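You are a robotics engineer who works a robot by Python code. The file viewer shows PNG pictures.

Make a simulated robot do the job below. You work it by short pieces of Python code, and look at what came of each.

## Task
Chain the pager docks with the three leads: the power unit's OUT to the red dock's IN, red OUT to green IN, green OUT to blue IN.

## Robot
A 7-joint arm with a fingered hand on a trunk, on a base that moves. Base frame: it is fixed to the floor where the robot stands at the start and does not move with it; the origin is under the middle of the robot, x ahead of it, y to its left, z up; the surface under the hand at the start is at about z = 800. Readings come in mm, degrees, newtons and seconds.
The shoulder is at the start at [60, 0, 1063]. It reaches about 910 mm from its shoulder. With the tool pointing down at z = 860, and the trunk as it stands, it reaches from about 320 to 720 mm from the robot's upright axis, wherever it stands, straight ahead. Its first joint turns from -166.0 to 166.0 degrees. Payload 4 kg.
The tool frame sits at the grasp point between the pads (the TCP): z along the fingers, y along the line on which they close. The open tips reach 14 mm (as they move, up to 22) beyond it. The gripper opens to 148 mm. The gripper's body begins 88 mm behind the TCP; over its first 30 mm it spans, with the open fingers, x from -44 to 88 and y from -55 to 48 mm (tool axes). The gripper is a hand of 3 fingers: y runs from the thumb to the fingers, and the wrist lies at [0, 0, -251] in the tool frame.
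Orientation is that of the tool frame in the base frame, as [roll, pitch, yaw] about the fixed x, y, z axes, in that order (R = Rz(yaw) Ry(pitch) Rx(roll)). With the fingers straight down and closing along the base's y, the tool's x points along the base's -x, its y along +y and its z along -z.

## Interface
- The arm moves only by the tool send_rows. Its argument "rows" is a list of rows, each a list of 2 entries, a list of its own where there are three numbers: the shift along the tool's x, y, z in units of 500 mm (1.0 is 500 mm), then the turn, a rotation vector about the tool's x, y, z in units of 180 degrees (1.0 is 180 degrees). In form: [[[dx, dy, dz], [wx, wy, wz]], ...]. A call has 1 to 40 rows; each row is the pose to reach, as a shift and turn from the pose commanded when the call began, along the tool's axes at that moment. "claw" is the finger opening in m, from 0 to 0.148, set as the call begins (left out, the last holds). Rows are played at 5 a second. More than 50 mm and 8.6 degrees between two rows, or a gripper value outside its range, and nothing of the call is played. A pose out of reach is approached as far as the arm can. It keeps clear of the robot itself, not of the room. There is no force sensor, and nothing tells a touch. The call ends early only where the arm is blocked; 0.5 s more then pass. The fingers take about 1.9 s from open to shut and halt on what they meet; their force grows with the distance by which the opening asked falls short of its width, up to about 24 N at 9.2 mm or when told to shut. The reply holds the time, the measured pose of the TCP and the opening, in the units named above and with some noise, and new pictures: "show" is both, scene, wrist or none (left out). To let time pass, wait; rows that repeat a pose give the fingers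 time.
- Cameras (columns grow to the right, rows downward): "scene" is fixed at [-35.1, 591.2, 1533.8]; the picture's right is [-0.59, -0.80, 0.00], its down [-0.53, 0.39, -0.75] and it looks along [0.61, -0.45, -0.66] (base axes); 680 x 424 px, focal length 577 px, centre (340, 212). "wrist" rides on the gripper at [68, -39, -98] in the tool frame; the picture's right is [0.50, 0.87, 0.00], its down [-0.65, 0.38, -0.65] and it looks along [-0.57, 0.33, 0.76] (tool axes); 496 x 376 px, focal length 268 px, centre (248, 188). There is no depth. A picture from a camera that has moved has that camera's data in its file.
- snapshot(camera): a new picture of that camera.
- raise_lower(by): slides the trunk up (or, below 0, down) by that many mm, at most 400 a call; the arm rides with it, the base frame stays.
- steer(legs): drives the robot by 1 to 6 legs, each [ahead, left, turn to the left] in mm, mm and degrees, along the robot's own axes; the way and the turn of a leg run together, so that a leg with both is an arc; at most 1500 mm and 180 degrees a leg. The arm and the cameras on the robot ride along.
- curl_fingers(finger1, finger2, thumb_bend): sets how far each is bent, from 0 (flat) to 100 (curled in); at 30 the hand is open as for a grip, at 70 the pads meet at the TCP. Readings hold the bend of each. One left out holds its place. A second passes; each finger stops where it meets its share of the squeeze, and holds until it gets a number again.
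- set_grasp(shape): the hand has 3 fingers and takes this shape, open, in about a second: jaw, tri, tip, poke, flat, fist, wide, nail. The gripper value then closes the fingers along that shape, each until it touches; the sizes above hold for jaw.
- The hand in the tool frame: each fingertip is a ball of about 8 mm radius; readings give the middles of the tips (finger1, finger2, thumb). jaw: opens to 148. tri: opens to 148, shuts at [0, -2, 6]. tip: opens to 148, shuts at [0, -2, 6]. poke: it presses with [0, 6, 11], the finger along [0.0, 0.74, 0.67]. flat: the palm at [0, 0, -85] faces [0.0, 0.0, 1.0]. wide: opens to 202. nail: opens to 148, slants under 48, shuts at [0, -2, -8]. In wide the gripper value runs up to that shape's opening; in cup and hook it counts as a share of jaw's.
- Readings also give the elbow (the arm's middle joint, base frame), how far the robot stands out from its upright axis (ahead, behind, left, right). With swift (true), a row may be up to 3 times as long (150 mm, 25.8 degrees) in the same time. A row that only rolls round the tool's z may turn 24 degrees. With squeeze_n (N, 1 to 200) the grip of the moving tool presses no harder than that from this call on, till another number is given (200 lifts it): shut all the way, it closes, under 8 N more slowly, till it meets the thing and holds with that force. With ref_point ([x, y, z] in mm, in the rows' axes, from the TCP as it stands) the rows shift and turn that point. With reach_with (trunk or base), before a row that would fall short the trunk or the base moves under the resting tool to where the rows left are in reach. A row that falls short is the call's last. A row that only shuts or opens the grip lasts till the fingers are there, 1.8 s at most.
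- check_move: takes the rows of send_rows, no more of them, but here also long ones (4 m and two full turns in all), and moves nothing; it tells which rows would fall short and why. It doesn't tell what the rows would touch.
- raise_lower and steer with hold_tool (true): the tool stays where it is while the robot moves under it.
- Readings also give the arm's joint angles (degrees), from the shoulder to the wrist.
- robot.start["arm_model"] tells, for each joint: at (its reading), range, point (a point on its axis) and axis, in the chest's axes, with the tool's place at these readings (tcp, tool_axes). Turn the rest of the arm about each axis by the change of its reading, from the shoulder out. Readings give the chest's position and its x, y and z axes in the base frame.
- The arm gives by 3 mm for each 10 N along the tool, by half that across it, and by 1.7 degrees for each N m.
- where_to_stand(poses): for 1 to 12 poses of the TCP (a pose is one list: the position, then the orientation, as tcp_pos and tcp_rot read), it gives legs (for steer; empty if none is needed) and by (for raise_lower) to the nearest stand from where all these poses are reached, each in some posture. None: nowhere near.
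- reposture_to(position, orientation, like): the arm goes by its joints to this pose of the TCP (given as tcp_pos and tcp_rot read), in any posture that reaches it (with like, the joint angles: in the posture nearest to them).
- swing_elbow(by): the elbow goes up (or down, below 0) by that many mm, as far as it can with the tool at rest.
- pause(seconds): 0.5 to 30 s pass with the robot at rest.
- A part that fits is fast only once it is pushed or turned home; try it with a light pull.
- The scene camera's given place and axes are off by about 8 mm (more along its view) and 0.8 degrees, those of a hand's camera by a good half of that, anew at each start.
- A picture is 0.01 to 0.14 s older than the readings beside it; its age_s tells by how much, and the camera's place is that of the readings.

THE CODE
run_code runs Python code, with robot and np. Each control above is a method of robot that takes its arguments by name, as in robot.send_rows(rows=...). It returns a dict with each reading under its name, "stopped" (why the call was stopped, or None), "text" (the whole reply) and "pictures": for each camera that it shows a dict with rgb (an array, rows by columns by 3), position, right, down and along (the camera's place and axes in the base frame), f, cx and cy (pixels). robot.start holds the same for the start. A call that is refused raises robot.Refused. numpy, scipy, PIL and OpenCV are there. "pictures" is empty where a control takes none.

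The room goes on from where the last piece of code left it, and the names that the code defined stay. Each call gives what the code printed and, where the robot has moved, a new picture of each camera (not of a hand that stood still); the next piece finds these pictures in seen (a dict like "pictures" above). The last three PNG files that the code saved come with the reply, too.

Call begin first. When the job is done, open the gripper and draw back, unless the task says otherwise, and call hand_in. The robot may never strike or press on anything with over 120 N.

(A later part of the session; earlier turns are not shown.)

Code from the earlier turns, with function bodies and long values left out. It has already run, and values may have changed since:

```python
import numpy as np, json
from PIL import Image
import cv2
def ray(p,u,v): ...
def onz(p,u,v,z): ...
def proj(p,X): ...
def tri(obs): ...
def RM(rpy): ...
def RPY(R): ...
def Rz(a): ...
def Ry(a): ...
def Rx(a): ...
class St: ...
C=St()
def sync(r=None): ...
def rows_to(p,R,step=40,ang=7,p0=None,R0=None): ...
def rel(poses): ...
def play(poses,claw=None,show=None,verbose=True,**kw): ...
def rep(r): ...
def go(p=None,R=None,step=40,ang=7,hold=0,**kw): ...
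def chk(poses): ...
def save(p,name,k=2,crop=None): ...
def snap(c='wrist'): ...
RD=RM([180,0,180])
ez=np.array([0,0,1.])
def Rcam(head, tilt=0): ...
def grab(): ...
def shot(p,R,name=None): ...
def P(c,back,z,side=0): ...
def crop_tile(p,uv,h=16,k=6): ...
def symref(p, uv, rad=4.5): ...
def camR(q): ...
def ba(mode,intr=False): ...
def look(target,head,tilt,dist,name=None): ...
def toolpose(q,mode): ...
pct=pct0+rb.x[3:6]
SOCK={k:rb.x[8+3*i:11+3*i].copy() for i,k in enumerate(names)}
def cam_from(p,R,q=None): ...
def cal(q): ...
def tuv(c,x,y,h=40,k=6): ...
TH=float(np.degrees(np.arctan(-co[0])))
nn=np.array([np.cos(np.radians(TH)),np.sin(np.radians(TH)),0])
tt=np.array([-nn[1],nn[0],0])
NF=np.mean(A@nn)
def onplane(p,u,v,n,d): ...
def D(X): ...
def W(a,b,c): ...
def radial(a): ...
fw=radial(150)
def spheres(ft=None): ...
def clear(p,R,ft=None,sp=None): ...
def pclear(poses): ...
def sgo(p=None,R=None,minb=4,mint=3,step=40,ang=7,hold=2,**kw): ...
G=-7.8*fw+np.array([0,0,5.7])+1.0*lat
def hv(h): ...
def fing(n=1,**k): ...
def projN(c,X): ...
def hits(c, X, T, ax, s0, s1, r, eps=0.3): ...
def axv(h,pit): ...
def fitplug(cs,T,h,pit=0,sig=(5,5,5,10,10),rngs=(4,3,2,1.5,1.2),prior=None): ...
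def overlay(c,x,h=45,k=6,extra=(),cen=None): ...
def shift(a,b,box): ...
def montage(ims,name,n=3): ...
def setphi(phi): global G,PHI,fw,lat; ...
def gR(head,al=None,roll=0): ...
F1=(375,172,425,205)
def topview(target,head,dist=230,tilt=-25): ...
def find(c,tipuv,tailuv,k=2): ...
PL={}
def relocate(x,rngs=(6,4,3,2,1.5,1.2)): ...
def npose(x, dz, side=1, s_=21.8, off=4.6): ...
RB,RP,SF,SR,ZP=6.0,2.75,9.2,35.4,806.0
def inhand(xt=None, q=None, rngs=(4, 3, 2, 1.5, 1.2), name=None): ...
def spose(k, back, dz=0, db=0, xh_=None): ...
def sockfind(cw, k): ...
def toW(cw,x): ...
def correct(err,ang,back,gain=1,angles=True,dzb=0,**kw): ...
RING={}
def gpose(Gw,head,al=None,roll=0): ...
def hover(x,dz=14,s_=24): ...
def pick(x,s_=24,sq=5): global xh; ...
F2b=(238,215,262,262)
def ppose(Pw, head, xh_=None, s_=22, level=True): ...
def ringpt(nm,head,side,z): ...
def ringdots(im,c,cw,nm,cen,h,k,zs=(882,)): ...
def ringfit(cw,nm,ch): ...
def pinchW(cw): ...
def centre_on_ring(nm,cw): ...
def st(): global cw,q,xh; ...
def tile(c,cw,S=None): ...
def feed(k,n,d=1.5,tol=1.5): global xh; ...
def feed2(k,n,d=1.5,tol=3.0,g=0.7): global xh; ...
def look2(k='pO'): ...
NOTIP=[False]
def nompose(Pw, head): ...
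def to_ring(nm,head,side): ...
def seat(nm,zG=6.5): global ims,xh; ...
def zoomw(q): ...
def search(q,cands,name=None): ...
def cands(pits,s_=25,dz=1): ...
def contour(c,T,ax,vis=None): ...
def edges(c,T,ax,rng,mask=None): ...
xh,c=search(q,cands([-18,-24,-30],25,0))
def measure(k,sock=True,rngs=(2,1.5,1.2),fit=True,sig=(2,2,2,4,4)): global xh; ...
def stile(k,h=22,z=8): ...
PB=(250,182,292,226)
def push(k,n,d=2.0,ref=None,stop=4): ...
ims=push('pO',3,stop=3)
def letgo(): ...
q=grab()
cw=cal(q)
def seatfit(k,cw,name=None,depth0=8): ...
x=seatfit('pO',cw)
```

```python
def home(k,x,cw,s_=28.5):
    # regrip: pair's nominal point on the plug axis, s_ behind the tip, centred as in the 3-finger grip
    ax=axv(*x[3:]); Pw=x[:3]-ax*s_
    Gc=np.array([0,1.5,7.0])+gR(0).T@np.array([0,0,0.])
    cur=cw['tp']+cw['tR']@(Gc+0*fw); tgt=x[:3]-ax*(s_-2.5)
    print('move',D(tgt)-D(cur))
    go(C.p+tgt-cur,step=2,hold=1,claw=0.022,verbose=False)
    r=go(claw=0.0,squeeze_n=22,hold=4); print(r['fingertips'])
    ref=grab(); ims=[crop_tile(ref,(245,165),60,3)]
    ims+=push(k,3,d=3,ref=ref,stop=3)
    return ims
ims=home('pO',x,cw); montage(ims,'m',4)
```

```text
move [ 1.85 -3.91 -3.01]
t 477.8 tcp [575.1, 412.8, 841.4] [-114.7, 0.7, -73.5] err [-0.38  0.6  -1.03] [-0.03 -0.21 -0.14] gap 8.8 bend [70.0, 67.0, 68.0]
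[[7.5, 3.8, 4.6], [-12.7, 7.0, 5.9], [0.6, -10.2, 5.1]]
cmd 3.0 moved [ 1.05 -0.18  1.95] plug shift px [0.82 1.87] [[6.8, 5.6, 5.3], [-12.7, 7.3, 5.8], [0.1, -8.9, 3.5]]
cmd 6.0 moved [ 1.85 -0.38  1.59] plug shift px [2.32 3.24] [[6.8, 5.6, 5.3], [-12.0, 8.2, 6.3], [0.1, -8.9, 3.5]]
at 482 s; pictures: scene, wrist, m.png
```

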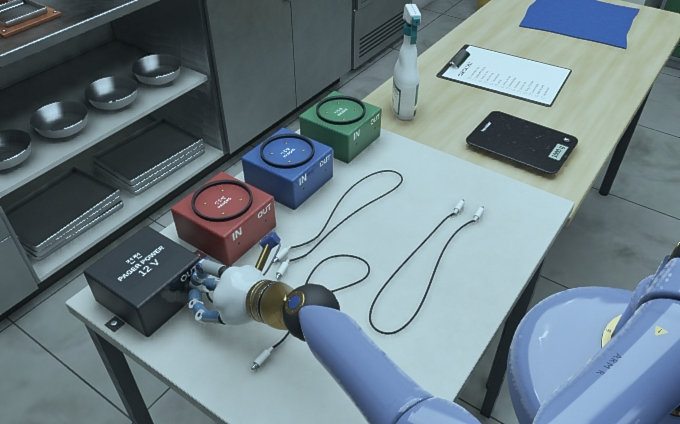

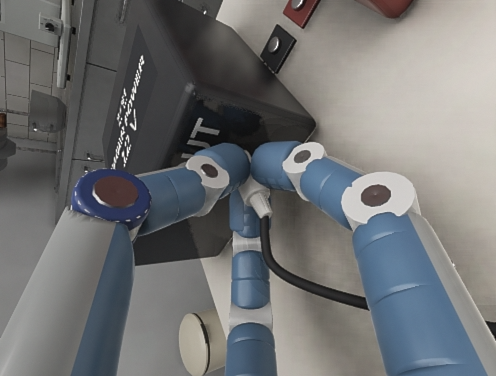

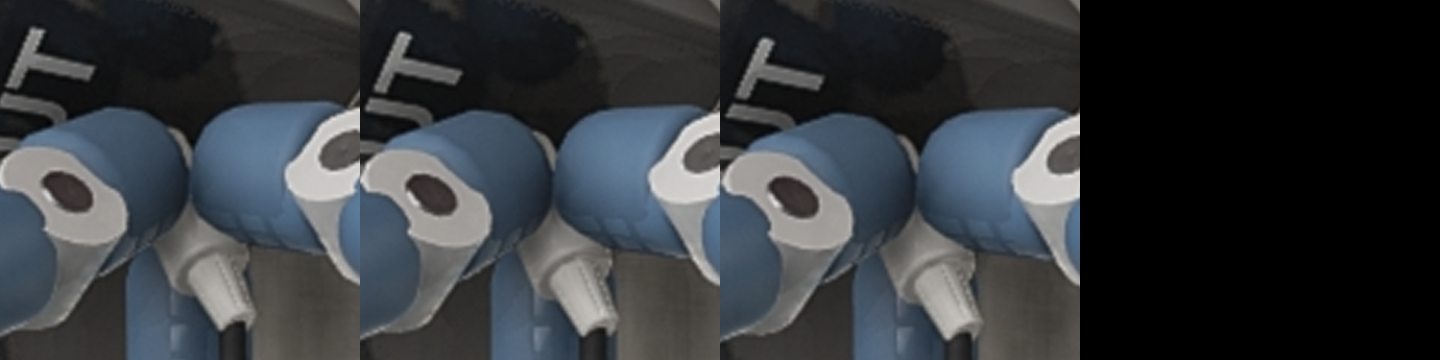

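```python
ims=push('pO',1,d=3)
letgo()
sgo(C.p-nn*25+ez*5,minb=-5,step=5,claw=0.06)
sgo(C.p-nn*20+ez*90,step=15)
def gapview(k,name='g'):
    # camera in the plane of the face, looking down on the plug
    R=gR(TH,10); tgt=SOCK[k]-nn*3
    camoff=R@pct; p=tgt+ez*(118-(R@pct)[2]+ 60)-camoff*[1,1,0]; p[2]=905
    return p,R
p,R=gapview('pO'); print(D(p),clear(p,R),D(p+R@pct))
```

```text
cmd 3.0 moved [1.26 0.17 0.67] plug shift px [1.9 1. ] [[6.8, 4.9, 5.2], [-12.1, 7.1, 5.2], [0.2, -8.1, 4.5]]
t 486.1 tcp [576.6, 414.6, 841.1] [-114.8, 0.7, -73.2] err [-2.19  1.28 -1.33] [-0.06 -0.11  0.17] gap 9.3 bend [70.0, 67.0, 68.0]
t 487.4 tcp [576.9, 414.1, 841.1] [-114.8, 0.8, -73.4] err [-0.94  1.1  -1.33] [ 0.03 -0.08 -0.03] gap 12.6 bend [69.0, 65.0, 67.0]
t 490.9 tcp [569.0, 411.4, 842.2] [-114.8, 0.8, -73.4] err [-0.31  1.27 -0.23] [ 0.03 -0.08 -0.03] gap 39.5 bend [59.0, 59.0, 59.0]
clear (np.float64(7.4), 'f270-box0') (np.float64(14.7), 'f30')
t 492.6 tcp [545.8, 403.2, 845.8] [-114.8, 0.8, -73.4] err [ 0.19  1.03 -1.63] [ 0.03 -0.08 -0.03] gap 58.3 bend [54.0, 54.0, 55.0]
clear (np.float64(26.6), 'f270-box0') (np.float64(20.8), 'f30')
t 494.5 tcp [525.8, 396.0, 937.1] [-114.8, 0.8, -73.4] err [-0.86  0.21 -0.33] [ 0.03 -0.08 -0.03] gap 58.3 bend [54.0, 54.0, 55.0]
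[-24.98 278.57 905.  ] ((np.float64(19.9), 'f270-box0'), (np.float64(87.0), 'f30')) [ -3.48 212.49 998.52]
at 495 s; pictures: scene, wrist
```

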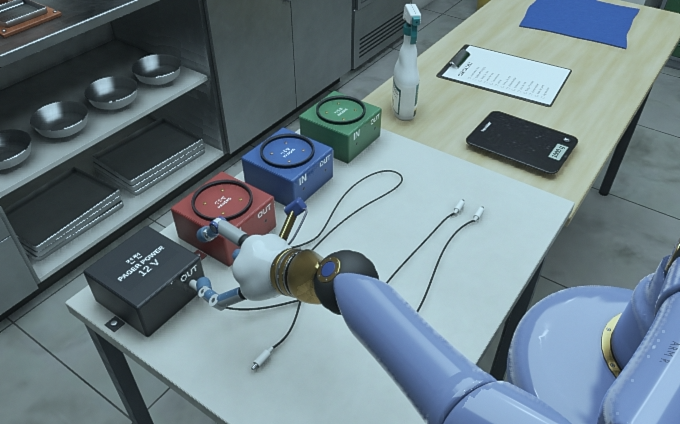

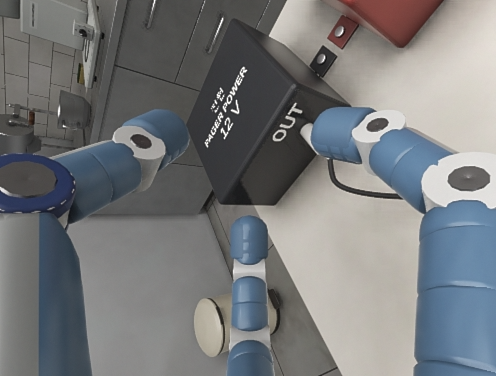

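```python
def gapview(k,al=25,z=935,aoff=-12,side=0):
    R=gR(TH,al); p=SOCK[k]+nn*aoff+tt*side-(R@pct)*[1,1,0]; p[2]=z; return p,R
go(claw=0.148,hold=4,verbose=False)
p,R=gapview('pO',side=-55); r=sgo(p,R,step=20,ang=6); print(r['elbow'],r['joint angles'])
q=grab(); cw=cal(q); x=seatfit('pO',cw); u=np.round(projN(cw,SOCK['pO']-nn*12))
Image.fromarray(crop_tile(cw,u,45,8)).save('o.png')
```

```text
clear (np.float64(46.3), 'f30-box1') (np.float64(87.9), 'f30')
t 498.9 tcp [581.5, 434.1, 934.5] [-155.1, -0.1, -71.7] err [-1.21  2.37 -0.5 ] [-0.13  0.06 -0.28] gap 147.1 bend [30.0, 30.0, 30.0]
[173.2, 300.3, 1175.6] [-75.8, 69.0, -74.4, 67.8, 67.6, 59.5, 172.8]
pO tip rel. socket [11.87 -4.45 14.31] 0.5776830155709654 3.676731121326022 0.61
at 499 s; pictures: scene, wrist, o.png
```

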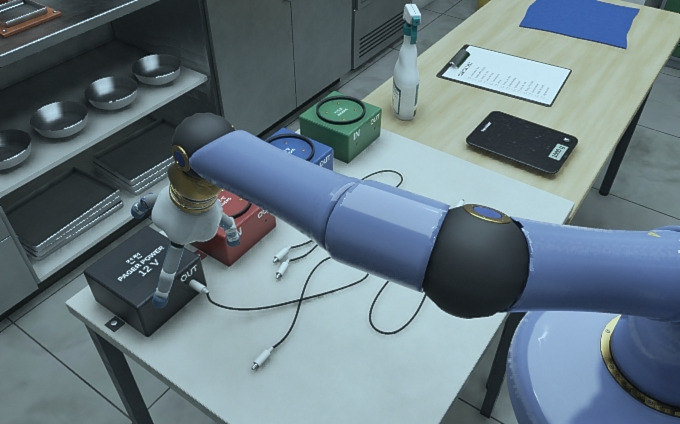

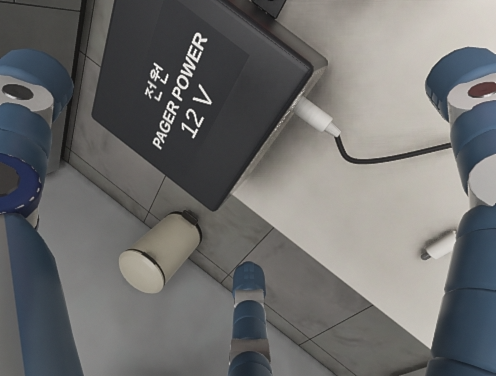

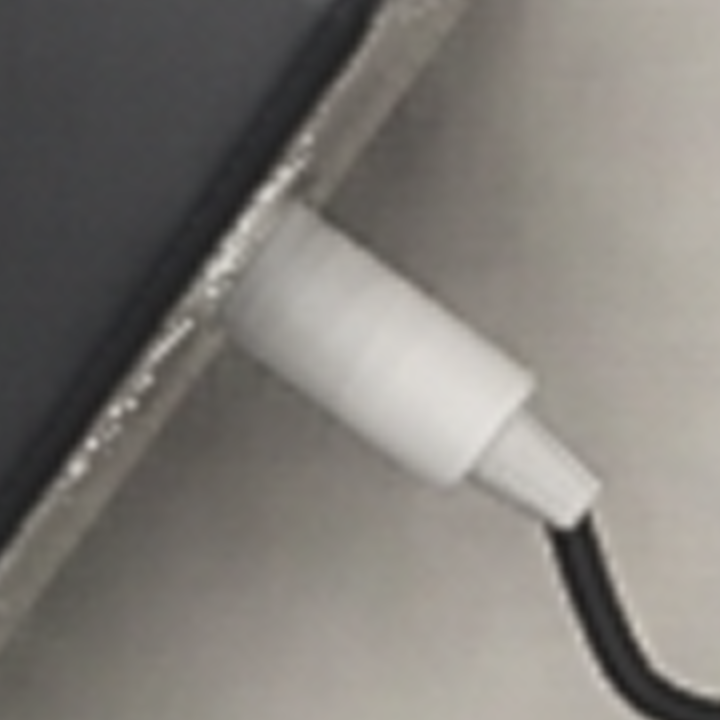

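```python
def repost(p,R,like):
    r=robot.reposture_to(position=[float(v) for v in p],orientation=[float(v) for v in RPY(R)],like=like); C.last=r
    C.p,C.R=np.array(p,float),R.copy(); rep(r); print(r['joint angles'],r['elbow'],r['stopped']); return r
sgo(C.p-nn*90+[0,0,100],step=30)
repost([490,250,1040],Rz(123)@RD,[-20,25,10,90,0,65,-160])
c=topview([540,270,806],TH+125,250); save(c,'w'); print(C.last['joint angles'])
```

```text
clear (np.float64(53.5), 'f30-box1') (np.float64(108.9), 'f30')
t 501.0 tcp [496.8, 404.2, 1034.0] [-154.8, 0.0, -71.7] err [-0.6   1.14 -1.  ] [ 0.06 -0.19 -0.28] gap 147.1 bend [30.0, 30.0, 30.0]
t 506.5 tcp [489.9, 251.4, 1040.3] [179.9, 0.1, -56.9] err [-0.1  1.4  0.3] [0.03 0.14 0.1 ] gap 147.1 bend [30.0, 30.0, 30.0]
[-10.0, 28.1, 29.2, 82.1, -13.7, 73.4, -172.9] [242.3, 50.2, 1350.5] None
clear (np.float64(51.1), 'f270-box1') (np.float64(85.6), 'f150')
t 508.2 tcp [570.9, 249.5, 933.9] [-167.0, -21.5, -68.7] err [ 0.2   1.97 -0.06] [-0.07  0.1   0.17] gap 147.1 bend [30.0, 30.0, 30.0]
[-26.4, 39.2, 14.5, 85.0, -40.7, 56.5, -143.5]
at 508 s; pictures: scene, wrist, w.png
```

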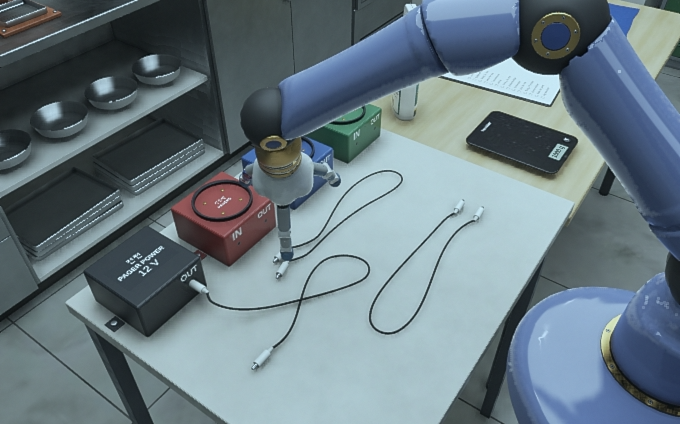

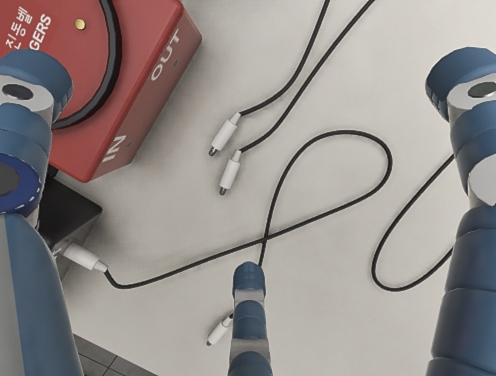

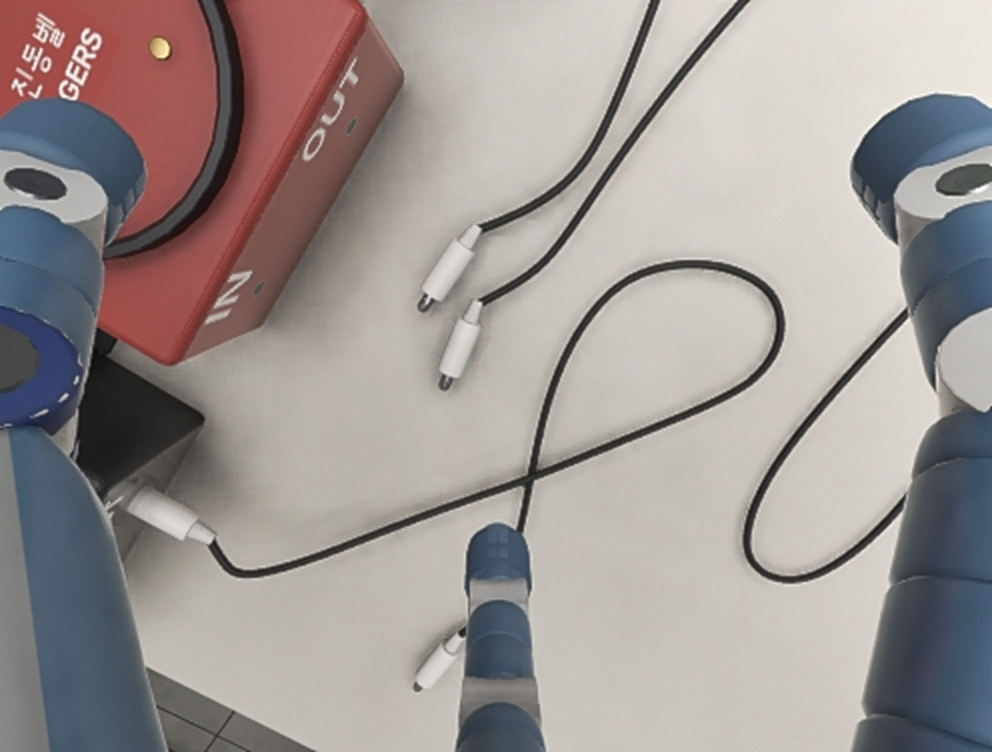

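```python
def ortho(c,a0=-330,a1=20,b0=-200,b1=330,k=1.6,z=803,marks=()):
    aa=np.arange(a1,a0,-1/k); bb=np.arange(b1,b0,-1/k); A_,B_=np.meshgrid(aa,bb,indexing='ij')
    X=(A_[...,None]+NF)*nn+B_[...,None]*tt+z*ez; uv=projN(c,X).astype(np.float32)-.5
    im=cv2.remap(c['rgb'],uv[...,0],uv[...,1],cv2.INTER_CUBIC)
    for av in range(int(np.ceil(a0/50))*50,a1,50):
        y=int((a1-av)*k); im[y,::4]=(255,0,0); cv2.putText(im,str(av),(0,y-2),0,.4,(255,0,0),1)
    for bv in range(int(np.ceil(b0/50))*50,b1,50):
        x_=min(int((b1-bv)*k),im.shape[1]-1); im[::4,x_]=(255,0,0); cv2.putText(im,str(bv),(x_+2,im.shape[0]-4),0,.4,(255,0,0),1)
    return im
PL['C1']=find(c,(421,311),(478,225));PL['C2']=find(c,(442,389),(477,299));PL['B1']=find(c,(415,691),(465,633))
Image.fromarray(ortho(c,b0=-120)).save('map.png')
```

```text
[584.18 282.02 805.99 108.06   0.  ] [-55.35  81.2  805.99] 0.73
[548.78 296.94 805.99 121.33   0.  ] [-84.15 106.62 805.99] 0.74
[418.36 417.56 806.   108.5    0.01] [-169.34  262.5   806.  ] 0.69
at 508 s; pictures: map.png
```

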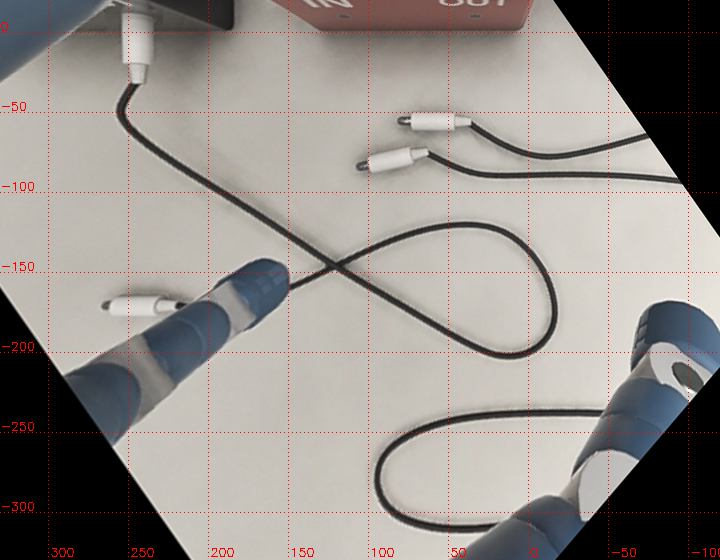

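```python
def nail_move(x,side,xn,reloc=True,lift=22):
    ims=[]
    sgo([C.p[0],C.p[1],max(C.p[2],930)],verbose=False,hold=0)
    sgo(*npose(x,130,side),verbose=False,squeeze_n=200)
    r=robot.set_grasp(shape='nail'); r=go(claw=0.027,hold=6,verbose=False); print(r['fingertips'],r['joint angles'])
    sgo(*npose(x,24,side),minb=1)
    if reloc: x2,c=relocate(x,rngs=(3,2,1.5,1.2)); x=np.array([*(x[:2]+x2[:2])/2,ZP,(x[3]+x2[3])/2,0])
    sgo(*npose(x,6,side),mint=-9,minb=1,hold=0,step=10,verbose=False); r=sgo(*npose(x,1.5,side),mint=-9,minb=1,hold=1,step=3); ims.append(zoomw(grab()))
    r=go(claw=0.0,squeeze_n=5,hold=6,verbose=False); print(r['fingertips']); ims.append(zoomw(grab()))
    r=go(C.p+[0,0,lift],step=8,hold=1,verbose=False); print(r['fingertips'],r['finger_gap']); ims.append(zoomw(grab()))
    if r['finger_gap']<8: print('lost'); return ims,None
    r=sgo(*npose(xn,lift+1.5,side),step=12,ang=5,minb=1); print(r['joint angles'],r['finger_gap'])
    sgo(*npose(xn,2.2,side),mint=-9,minb=1,step=6,verbose=False)
    r=go(claw=0.028,squeeze_n=200,hold=4,verbose=False)
    sgo(*npose(xn,30,side),mint=-9,minb=1,step=10,verbose=False)
    x,c=relocate(xn); ims.append(cv2.resize(overlay(c,x),(360,360)))
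    return ims,x
def target(a_,b_,relhead): 
    h=TH+relhead; return np.array([*(W(a_,b_,ZP)+hv(h)*21.8),h,0.])
ims,x=nail_move(PL['C2'],-1,target(-72,130,67)); montage(ims,'m',4)
```

```text
[[18.1, 10.6, -9.0], [-18.9, 10.5, -8.8], [-0.2, -22.0, -7.3]] [-13.2, 46.6, 28.1, 71.4, -22.1, 67.1, -169.1]
clear (np.float64(20.4), 'f270-box1') (np.float64(21.0), 'f30')
t 516.1 tcp [555.6, 275.4, 822.9] [-180.0, -0.2, -58.6] err [-0.59 -0.53 -1.1 ] [-0.17 -0.1   0.07] gap 27.0 bend [68.0, 68.0, 56.0]
plug [550.06 295.07 806.01 121.24   0.01] {'rear': 0.68, 'front': 0.57, 'end': 0.81, 'side': 0.32, 'root': 0.42, 'cone': 0.36, 'tip': 0.08, 'pin': 0.18}
clear (np.float64(8.5), 'cam-box1') (np.float64(-1.5), 'f30')
t 517.9 tcp [555.6, 275.5, 801.3] [-180.0, -0.2, -58.6] err [-1.21  0.51 -0.2 ] [-0.17 -0.1   0.12] gap 27.0 bend [68.0, 68.0, 56.0]
[[12.1, 8.0, -8.6], [-12.8, 8.0, -9.1], [-0.4, -16.5, -9.0]]
[[11.7, 7.2, -8.9], [-13.2, 7.1, -9.6], [-0.2, -16.5, -8.3]] 15.6
clear (np.float64(16.7), 'f270-box1') (np.float64(20.5), 'f30')
t 524.6 tcp [547.9, 322.8, 824.9] [179.7, -0.1, -94.4] err [-0.36 -0.53  1.4 ] [-0.08  0.31  0.02] gap 15.6 bend [72.0, 72.0, 59.0]
[-23.1, 57.0, 18.9, 68.8, -18.7, 57.3, -131.5] 15.6
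plug [549.25 341.89 806.01  94.48   0.01] {'rear': 0.61, 'front': 0.51, 'end': 0.36, 'side': 0.11, 'root': 0.51, 'cone': 0.34, 'tip': 0.42, 'pin': 0.58}
at 529 s; pictures: scene, wrist, m.png
```

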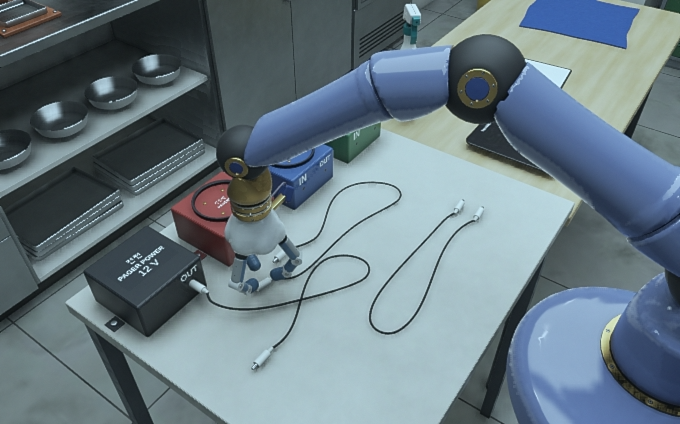

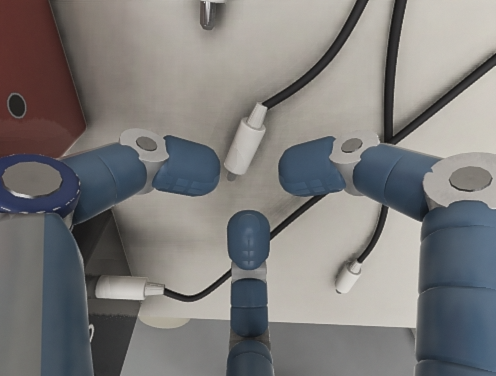

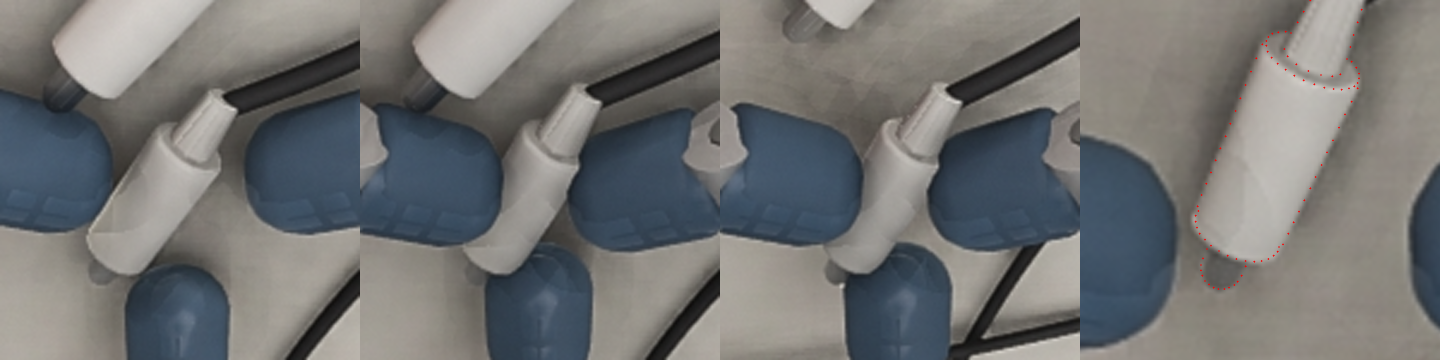

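```python
def prep(x,like,s_=26):
    sgo([C.p[0],C.p[1],max(C.p[2],960)],verbose=False,hold=0,minb=0,mint=-9,squeeze_n=200)
    Gw=x[:3]-hv(x[3])*s_; Gw[2]=807.5
    p,R=gpose(Gw+[0,0,170],x[3]); 
    sgo([p[0]-30,p[1]-10,1000],verbose=False,hold=0)
    robot.set_grasp(shape='jaw'); go(claw=0.021,hold=3,verbose=False)
    if like is not None: repost([p[0]-30,p[1]-10,1000],R,like)
    else: sgo([p[0]-30,p[1]-10,1000],R)
    fing(2,thumb_bend=0,finger1=63.5,finger2=63.5)
    sgo(*gpose(Gw+[0,0,90],x[3]),verbose=False,hold=0)
    r=hover(x,15,s_); print(r['joint angles'],r['elbow'])
    x2,c=relocate(x,rngs=(4,3,2,1.5,1.2)); return x2,c
x,c=prep(x,[-20,45,0,90,50,50,70])
ims=[cv2.resize(overlay(c,x),(360,360))]+pick(x,s_=26); montage(ims,'m',4)
```

```text
t 539.5 tcp [522.6, 307.5, 1000.0] [-142.0, 0.0, 4.5] err [ 1.52 -1.1   0.  ] [ 0.   -0.    0.02] gap 21.3 bend [64.0, 64.0, 64.0]
[-12.1, 31.1, 8.4, 91.2, 40.7, 54.9, 81.2] [258.4, 44.5, 1337.9] None
fingers [63.0, 63.0, 20.0] [[17.9, 10.9, 5.4], [-17.8, 10.4, 6.2], [0.0, -115.5, -17.0]] 114.9
clear (np.float64(29.6), 'f30-box1') (np.float64(11.5), 'f150')
t 544.6 tcp [551.7, 318.4, 831.2] [-142.0, -0.1, 4.6] err [ 0.62 -0.2  -0.59] [ 0.01 -0.1   0.12] gap 116.7 bend [63.0, 63.0, 13.0]
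[-10.6, 52.5, 11.2, 86.4, 44.8, 42.0, 68.0] [344.1, 58.6, 1246.5]
plug [550.53 343.92 805.99  94.77  -0.  ] {'rear': 0.47, 'front': 0.45, 'end': 0.11, 'side': 0.42, 'root': 0.88, 'cone': 0.64, 'tip': 0.19, 'pin': 0.21}
fingers [65.0, 65.0, 11.0] [[15.4, 10.0, 5.8], [-15.0, 8.5, 5.8], [0.2, -117.9, -18.7]] 114.6
touch 2.0 [-0.67  0.25  0.25] [ 1.73 -0.41] [-0.27 -0.08]
in hand: tip rel. pinch [25.49 -0.27 -4.5 ] yaw,pitch [-0.7   0.68] {'rear': 0.59, 'front': 0.54, 'end': 0.17, 'side': 0.47, 'root': 1.04, 'cone': 0.7, 'tip': 0.22, 'pin': 0.2}
fingers [66.0, 67.0, 22.0] [[14.2, 6.6, 6.2], [-11.2, 6.7, 7.3], [-0.4, -115.2, -16.0]] 110.1
fingers [66.0, 67.0, 22.0] [[13.3, 6.9, 6.8], [-10.5, 5.4, 8.8], [-0.7, -114.7, -16.8]] 110.1
in hand: tip rel. pinch [27.34 -2.06 -4.65] yaw,pitch [0.35 0.09] {'rear': 0.73, 'front': 0.52, 'end': 0.06, 'side': 0.24, 'root': 1.07, 'cone': 0.78, 'tip': 0.18, 'pin': 0.17}
[[14.3, 9.1, 8.3], [-8.4, 6.2, 6.7]]
in hand: tip rel. pinch [26.48 -3.6  -7.17] yaw,pitch [-2.15  0.22] {'rear': 0.71, 'front': 0.48, 'end': 0.09, 'side': 0.64, 'root': 1.02, 'cone': 0.73, 'tip': 0.29, 'pin': 0.22}
at 560 s; pictures: scene, wrist, m.png
```

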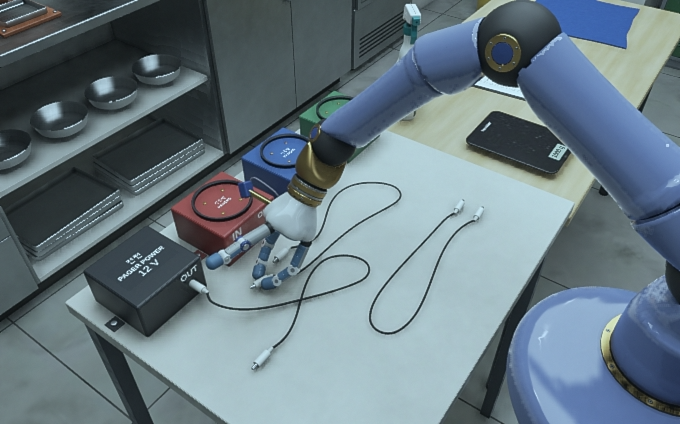

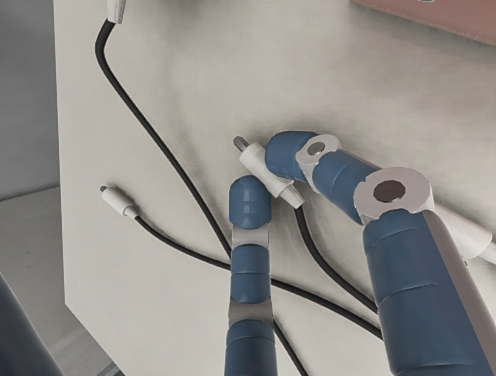

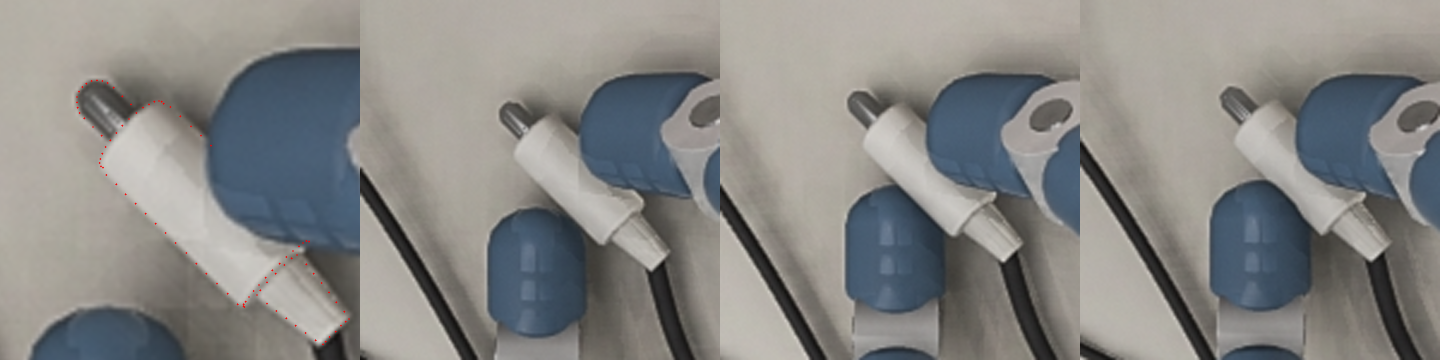

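```python
def pinchW(cw):
    m=np.mean(C.last['fingertips'][:2],0); m[0]*=0.6; return cw['tp']+cw['tR']@m
to_ring('r',85,1); seat('r'); montage(ims,'m',4)
```

```text
clear (np.float64(5.6), 'f30-box1') (np.float64(90.6), 'f30')
t 565.7 tcp [651.5, 312.8, 910.0] [-142.0, 0.0, -5.0] err [ 0.66 -0.13  0.46] [ 0. -0.  0.] gap 115.3 bend [66.0, 70.0, 9.0]
[350.7, 69.5, 1231.3] [-13.2, 55.3, 4.2, 63.4, 40.7, 54.4, 87.8]
tips [ 17.94  88.8  901.98] [[10.6, 8.0, 6.4], [-6.6, 3.6, 6.2]]
in hand: tip rel. pinch [28.88 -7.41 -0.84] yaw,pitch [-6.72 12.33] {'rear': 0.44, 'front': 0.08, 'end': 0.27, 'side': 0.72, 'cone': 0.45, 'tip': 0.36, 'pin': 0.04}
off ring 1.5870621050471811 tips z 901.9757622357009
off ring 0.7332406695919076 tips z 894.4028642757875
tips [ 19.59  88.12 890.7 ] [[10.6, 8.0, 6.4], [-6.6, 3.6, 6.2]]
in hand: tip rel. pinch [28.44 -8.57  0.71] yaw,pitch [-4.03 10.56] {'rear': 0.07, 'front': 0.18, 'end': 0.43, 'side': 0.46, 'cone': 0.43, 'tip': 0.04, 'pin': 0.81}
fingers [66.0, 67.0, 8.0] [[13.0, 7.3, 6.3], [-11.1, 7.1, 4.8], [-0.6, -118.0, -19.6]] 114.8
tips [ 18.4   87.67 887.58] [[13.0, 7.3, 6.3], [-13.8, 6.9, 6.0]]
in hand: tip rel. pinch [26.68  0.73  2.79] yaw,pitch [1.62 7.97] {'rear': 0.29, 'front': 0.41, 'end': 0.57, 'side': 0.72, 'root': 0.17, 'cone': 0.8, 'tip': 0.04, 'pin': 0.07}
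at 572 s; pictures: scene, wrist, m.png
```

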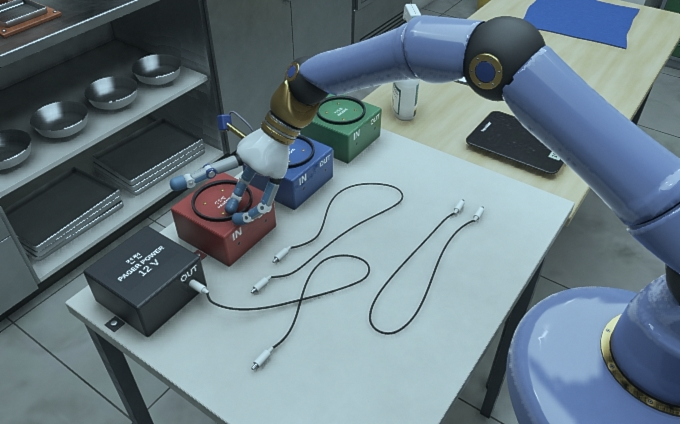

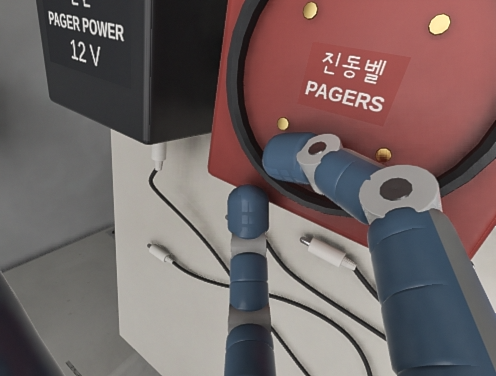

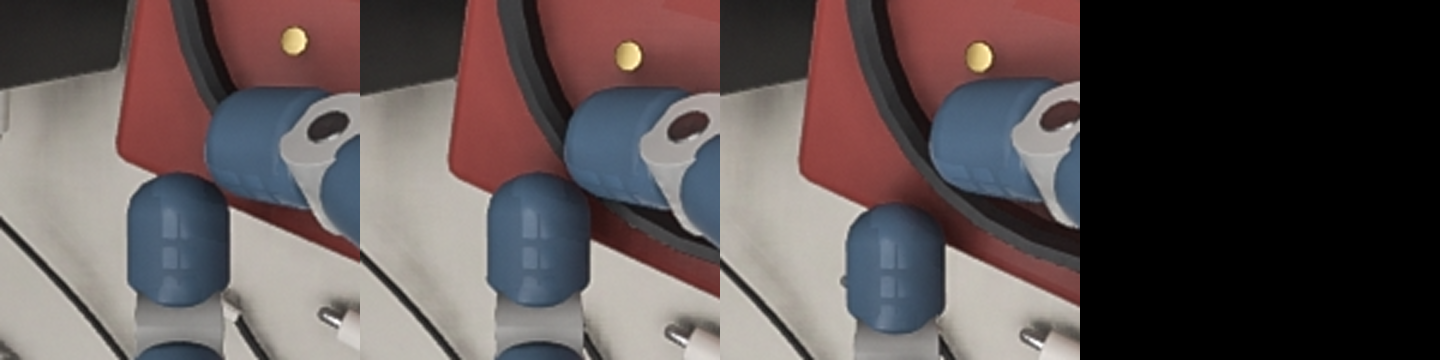

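```python
go(C.p+[0,0,25],step=8,squeeze_n=200,verbose=False); fing(1,finger1=63.5,finger2=63.5)
Gw=x[:3]-hv(x[3])*26; Gw[2]=807.5
sgo(*gpose(Gw+[0,0,110],x[3]),hold=0,verbose=False); sgo(*gpose(Gw+[0,0,22],x[3]))
def locate(x0,c=None,span=14,dh=(-16,-8,0,8,16)):
    # coarse template search on a bright-body / dark-pin pattern, then contour fit
    c=c or cal(grab()); g=cv2.GaussianBlur(c['rgb'].astype(np.float32).mean(2),(0,0),1.0)
    gx=cv2.Sobel(g,cv2.CV_32F,1,0)/8; gy=cv2.Sobel(g,cv2.CV_32F,0,1)/8
    im=c['rgb'].astype(int); blue=cv2.dilate(((im[...,2]-im[...,0]>14)).astype(np.uint8),np.ones((5,5),np.uint8))>0; gx[blue]=0; gy[blue]=0
    c0=dict(c); c0['rgb']=None; best=[]
    for h in dh:
        T=np.array([x0[0],x0[1],ZP])-hv(x0[3])*22+hv(x0[3]+h)*22; Ps,Ts,L,_=contour(c0,T,axv(x0[3]+h,0))
        t2=projN(c,Ps+Ts*.1)-projN(c,Ps); t2/=np.linalg.norm(t2,axis=1)[:,None]
        d=np.arange(-span,span+.1,.7); DX,DY=np.meshgrid(d,d); O=np.stack([DX.ravel(),DY.ravel(),0*DX.ravel()],1)
        uv=np.clip(projN(c,Ps[None]+O[:,None]).astype(int),0,[495,375]); v=np.abs(-gx[uv[...,1],uv[...,0]]*t2[:,1]+gy[uv[...,1],uv[...,0]]*t2[:,0])
        sc=(np.minimum(v,5)*np.where(L=='tip',3,1)).sum(1); j=sc.argmax(); best.append((sc[j],T+O[j],x0[3]+h))
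    s0,T,h=max(best,key=lambda b:b[0]); x,e=fitplug([c],T,h,0,sig=(4,4,.1,8,.1),rngs=(3,2,1.5,1.2)); print('plug',x,D(x[:3]),round(s0),max(e.values())); return x,c
x,c=locate(x); Image.fromarray(overlay(c,x)).save('o.png')
```

```text
fingers [63.0, 63.0, 14.0] [[17.8, 10.2, 5.4], [-17.4, 9.9, 6.3], [-0.7, -117.4, -19.2]] 116.1
clear (np.float64(27.4), 'f30-box1') (np.float64(18.3), 'f150')
t 576.4 tcp [552.6, 321.1, 839.5] [-141.8, 0.2, 4.7] err [0.12 0.46 0.71] [ 0.18  0.22 -0.07] gap 116.1 bend [63.0, 63.0, 15.0]
plug [548.34 346.32 806.   105.52   0.  ] [-68.84 153.56 806.  ] 418 0.59
at 577 s; pictures: scene, wrist, o.png
```

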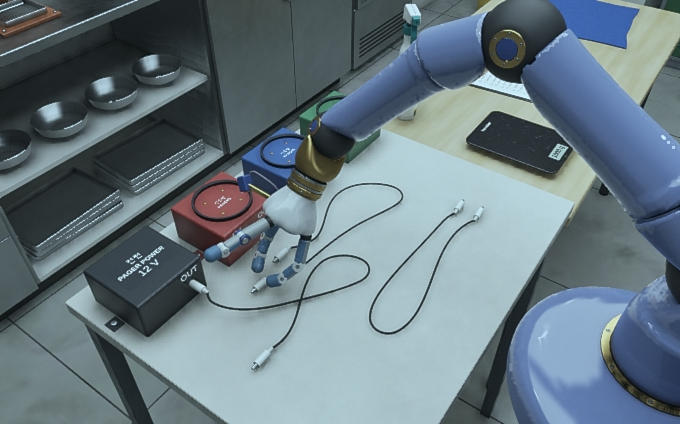

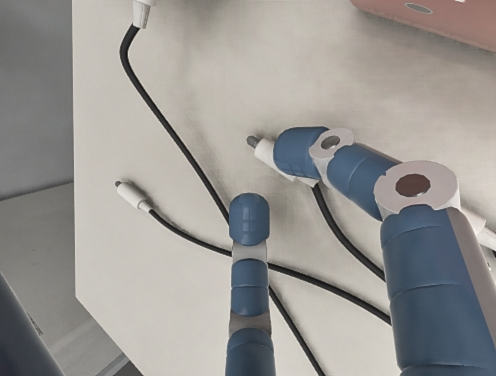

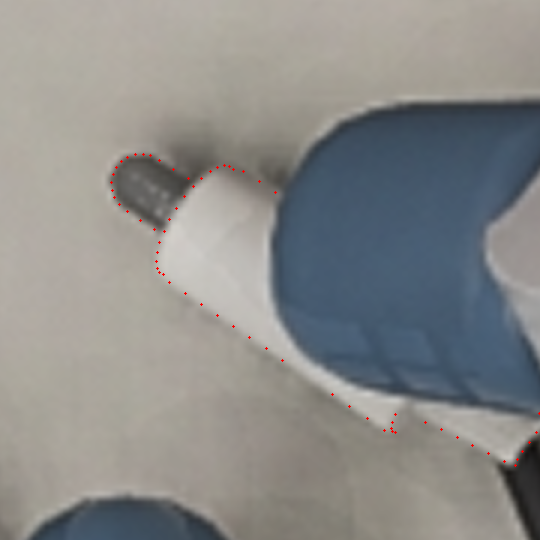

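```python
def held():
    f=np.array(C.last['fingertips']); return f[0,0]-f[1,0],(f[0,0]+f[1,0])/2
def pick(x,s_=26,sq=4,num=67.4):
    global xh
    hd=x[3]; Gw=x[:3]-hv(hd)*s_; Gw[2]=807.5
    sgo(*gpose(Gw+[0,0,6.5],hd),mint=-9,step=4,verbose=False,squeeze_n=200)
    q=grab(); xh,c=inhand(np.array([*(gR(0)@G+[s_,0,-8]),0,0]),q)
    cc=cal(q); xw,e=fitplug([cc],x[:3],hd,0,sig=(3,3,.1,3,.1),rngs=(3,2,1.5,1.2))
    d=xw[:3]-hv(hd)*s_-(cc['tp']+cc['tR']@G); d[2]=0; d=np.clip(d,-2,2); print('trim',d@hv(hd),d@hv(hd+90)); Gw=Gw+d*0.7
    sgo(*gpose(Gw+[0,0,5],hd),mint=-9,step=4,verbose=False,hold=0)
    fing(1,finger1=65.3,finger2=65.3); go(hold=1,squeeze_n=sq,verbose=False); q0=grab(); ims=[zoomw(q0)]
    for dz in np.arange(4.0,-0.1,-0.4):
        sgo(*gpose(Gw+[0,0,dz],hd),mint=-12,verbose=False,hold=1); q=grab()
        sh=[shift(q0,q,b) for b in(F1,F2b)]
        if np.nanmax(np.abs(sh))>0.45: break
    print('touch',round(dz,1),cal(q)['tp']-C.p,*sh)
    xh=np.array([*(gR(0)@G+[s_+1,0,-4.5]),0,0])
    for i in range(3):
        r=fing(1,finger1=num,finger2=num)
        if held()[0]<26.0 and i>0: break
    q=grab(); xh,c=inhand(xh,q); ims.append(zoomw(q))
    r=go(C.p+[0,0,8],step=2,hold=1,verbose=False); print(r['fingertips'][:2])
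    r=go(C.p+[0,0,12],step=4,hold=4,verbose=False); print(r['fingertips'][:2])
    q=grab(); xh,c=inhand(xh,q); ims.append(zoomw(q))
    return ims
hover(x,15,26); x,c=relocate(x,rngs=(3,2,1.5,1.2)); ims=pick(x); montage(ims,'m',4)
```

```text
clear (np.float64(15.1), 'f30-box1') (np.float64(11.3), 'f150')
t 577.8 tcp [554.4, 323.6, 832.2] [-142.0, 0.1, 15.4] err [-0.19 -0.2   0.41] [-0.03  0.1  -0.12] gap 116.7 bend [63.0, 63.0, 14.0]
plug [547.86 346.25 805.99 105.1    0.  ] {'rear': 0.61, 'front': 0.4, 'end': 0.11, 'side': 0.37, 'root': 0.98, 'cone': 0.61, 'tip': 0.22, 'pin': 0.28}
in hand: tip rel. pinch [25.77 -0.86 -8.27] yaw,pitch [0.11 0.04] {'rear': 0.63, 'front': 0.47, 'end': 0.1, 'side': 0.47, 'root': 1.05, 'cone': 0.71, 'tip': 0.28, 'pin': 0.21}
trim -0.2588633379795779 -0.7930224935415403
fingers [65.0, 65.0, 12.0] [[15.1, 8.4, 6.0], [-15.5, 9.0, 5.9], [-0.4, -118.3, -19.2]] 114.6
touch 2.0 [-0.51  0.31  0.62] [-1.06  0.59] [ 0.26 -1.53]
fingers [66.0, 66.0, 11.0] [[12.5, 8.3, 5.9], [-12.9, 7.5, 5.9], [-0.1, -118.7, -20.0]] 115.1
fingers [66.0, 66.0, 11.0] [[11.8, 7.5, 7.2], [-12.8, 6.3, 5.7], [-0.1, -118.7, -20.0]] 114.0
in hand: tip rel. pinch [26.37 -0.69 -4.01] yaw,pitch [1.33 0.08] {'rear': 0.67, 'front': 0.46, 'end': 0.16, 'side': 0.39, 'root': 0.98, 'cone': 0.75, 'tip': 0.29, 'pin': 0.19}
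[[11.8, 7.5, 7.2], [-13.6, 7.9, 7.4]]
[[11.8, 7.5, 7.2], [-13.6, 7.9, 7.4]]
in hand: tip rel. pinch [26.95  1.52 -5.82] yaw,pitch [4.6  0.93] {'rear': 0.47, 'front': 0.53, 'end': 0.31, 'side': 0.35, 'root': 1.04, 'cone': 0.61, 'tip': 0.22, 'pin': 0.26}
at 594 s; pictures: scene, wrist, m.png
```

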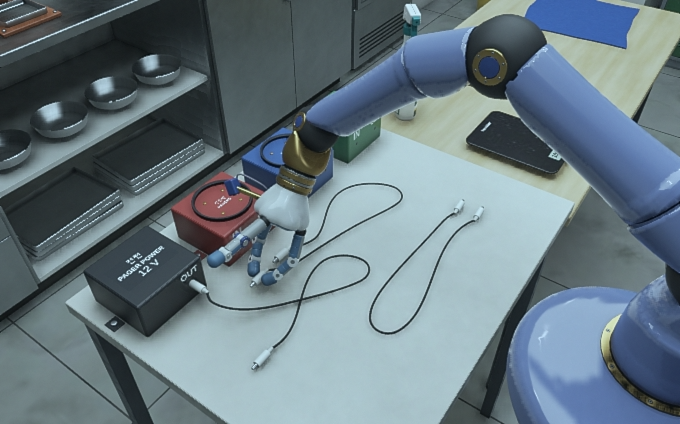

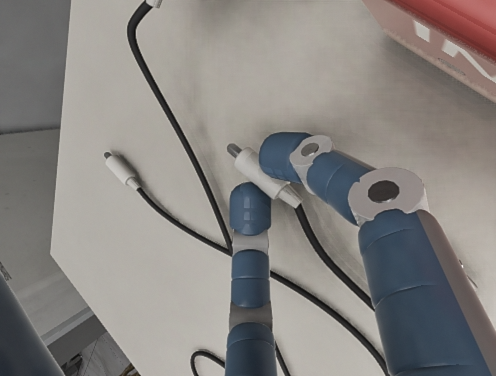

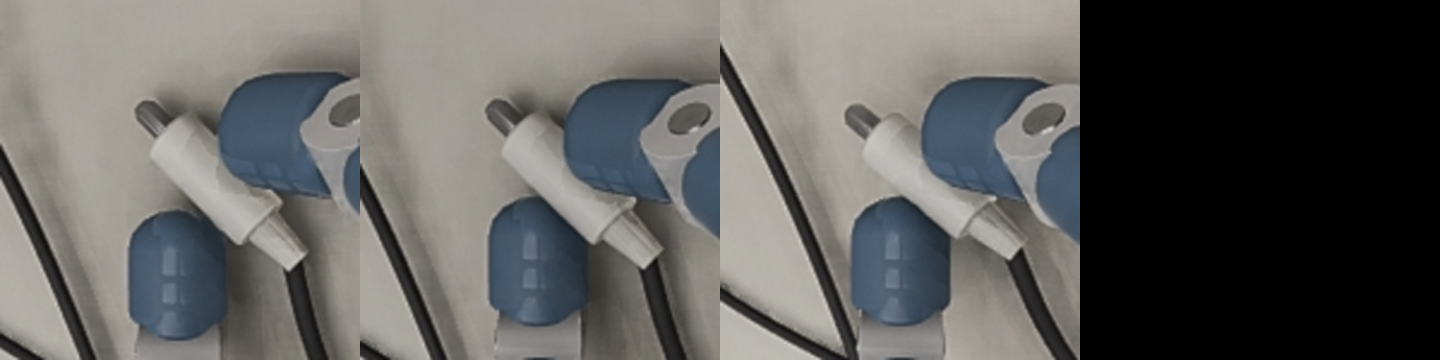

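```python
def to_ring(nm,head,side):
    sgo([C.p[0],C.p[1],915],step=8,hold=0,verbose=False,mint=-9)
    if held()[0]<21.5: print('LOST',held()); return False
    r=sgo(*nompose(ringpt(nm,head,side,RING[nm][2]+20),head),step=8,ang=3,minb=-2); print(r['elbow'],r['joint angles'],held())
    return held()[0]>21.5
if to_ring('r',88,1): seat('r'); montage(ims,'m',4)
```

```text
LOST (np.float64(21.4), np.float64(-0.10000000000000053))
at 596 s; pictures: scene, wrist
```

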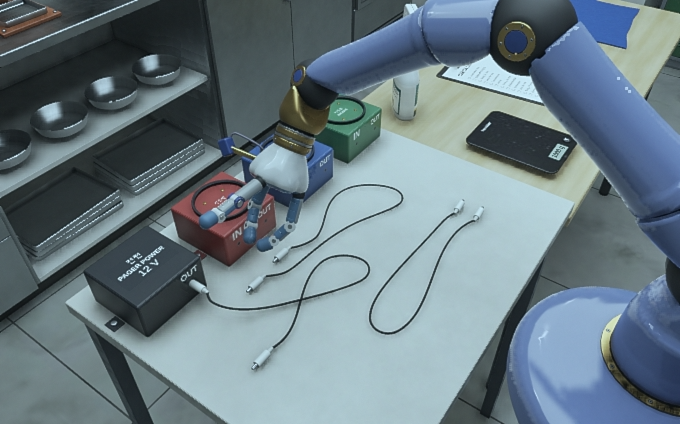

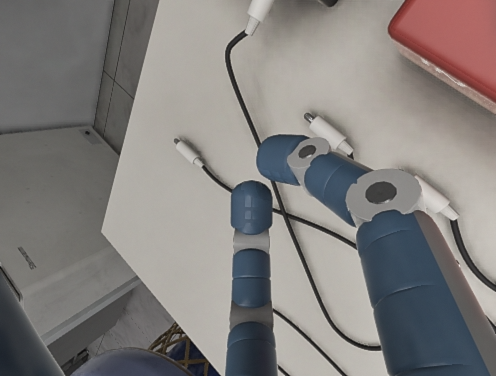

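```python
go(squeeze_n=200,verbose=False); fing(1,finger1=63.5,finger2=63.5)
c=cal(grab()); x=find(c,(305,114),(352,152),k=1)
Gw=x[:3]-hv(x[3])*24; Gw[2]=807.5
sgo(*gpose(Gw+[0,0,60],x[3]),hold=0,verbose=False); hover(x,15,24); x,c=relocate(x,rngs=(4,3,2,1.5,1.2))
ims=pick(x,s_=24,sq=5,num=68.5)
def lift_tracked(dirv,n,dz=10):
    global xh
    for i in range(n):
        go(C.p+np.array(dirv)+[0,0,dz],step=5,hold=1,verbose=False); q=grab(); c=cam_from(np.zeros(3),gR(0),q)
        xh,e=fitplug([c],xh[:3],xh[3],xh[4],sig=(5,5,5,10,10),rngs=(3,2,1.5,1.2))
        print(round(C.p[2]),xh[:3]-gR(0)@G,xh[3:],np.round(held(),1))
        if held()[0]<21.8: return False
    return True
ok=lift_tracked(-hv(x[3])*8,7)
```

```text
fingers [63.0, 63.0, 10.0] [[17.7, 9.6, 5.9], [-18.5, 11.5, 5.0], [0.1, -117.1, -18.0]] 115.0
[552.31 350.91 806.   108.72   0.  ] [-63.61 156.65 806.  ] 0.78
clear (np.float64(6.2), 'f30-box1') (np.float64(11.8), 'f150')
t 600.7 tcp [558.4, 331.5, 833.7] [-142.1, 0.1, 18.9] err [-0.77  0.82  1.91] [-0.13  0.06  0.18] gap 116.6 bend [63.0, 63.0, 11.0]
plug [552.5  352.09 806.01 107.01   0.  ] {'rear': 0.54, 'front': 0.51, 'end': 0.29, 'side': 0.26, 'root': 0.87, 'cone': 0.51, 'tip': 0.31, 'pin': 0.26}
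in hand: tip rel. pinch [22.79 -1.56 -9.11] yaw,pitch [0.27 0.29] {'rear': 0.59, 'front': 0.6, 'end': 0.15, 'side': 0.5, 'root': 1.06, 'cone': 0.66, 'tip': 0.24, 'pin': 0.17}
trim -1.3224077030898886 -1.686974118973702
fingers [65.0, 65.0, 14.0] [[14.7, 9.1, 5.5], [-15.1, 9.2, 5.8], [-0.8, -118.4, -19.8]] 114.8
touch 2.0 [-1.04 -0.28  0.75] [-2.79  2.02] [ 0.53 -0.19]
fingers [66.0, 67.0, 10.0] [[12.9, 6.6, 5.8], [-11.0, 6.5, 7.2], [0.3, -119.8, -20.2]] 115.0
fingers [66.0, 68.0, 10.0] [[12.5, 7.2, 7.0], [-10.8, 6.5, 6.3], [0.3, -119.8, -20.2]] 114.3
in hand: tip rel. pinch [24.92 -1.43 -3.99] yaw,pitch [1.93 1.07] {'rear': 0.53, 'front': 0.52, 'end': 0.1, 'side': 0.49, 'root': 0.91, 'cone': 0.5, 'tip': 0.21, 'pin': 0.27}
[[14.0, 6.7, 6.8], [-10.3, 5.9, 5.7]]
[[14.0, 6.7, 6.8], [-10.3, 5.9, 5.7]]
in hand: tip rel. pinch [25.   -1.58 -4.31] yaw,pitch [1.55 3.24] {'rear': 0.7, 'front': 0.53, 'end': 0.35, 'side': 0.51, 'root': 1.01, 'cone': 0.33, 'tip': 0.23, 'pin': 0.33}
849 [25.06 -1.59 -4.14] [1.84 3.43] [24.3  1.8]
859 [25.02 -1.55 -3.91] [2.77 3.35] [24.3  1.8]
869 [24.95 -1.7  -3.58] [2.54 3.72] [24.3  1.8]
879 [24.97 -1.78 -3.39] [2.24 4.28] [24.3  1.8]
889 [25.   -1.87 -2.96] [2.12 5.22] [24.3  1.8]
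899 [25.02 -2.01 -2.52] [1.76 6.33] [24.3  1.8]
909 [24.98 -2.13 -2.06] [1.91 6.95] [24.3  1.8]
at 627 s; pictures: scene, wrist
```

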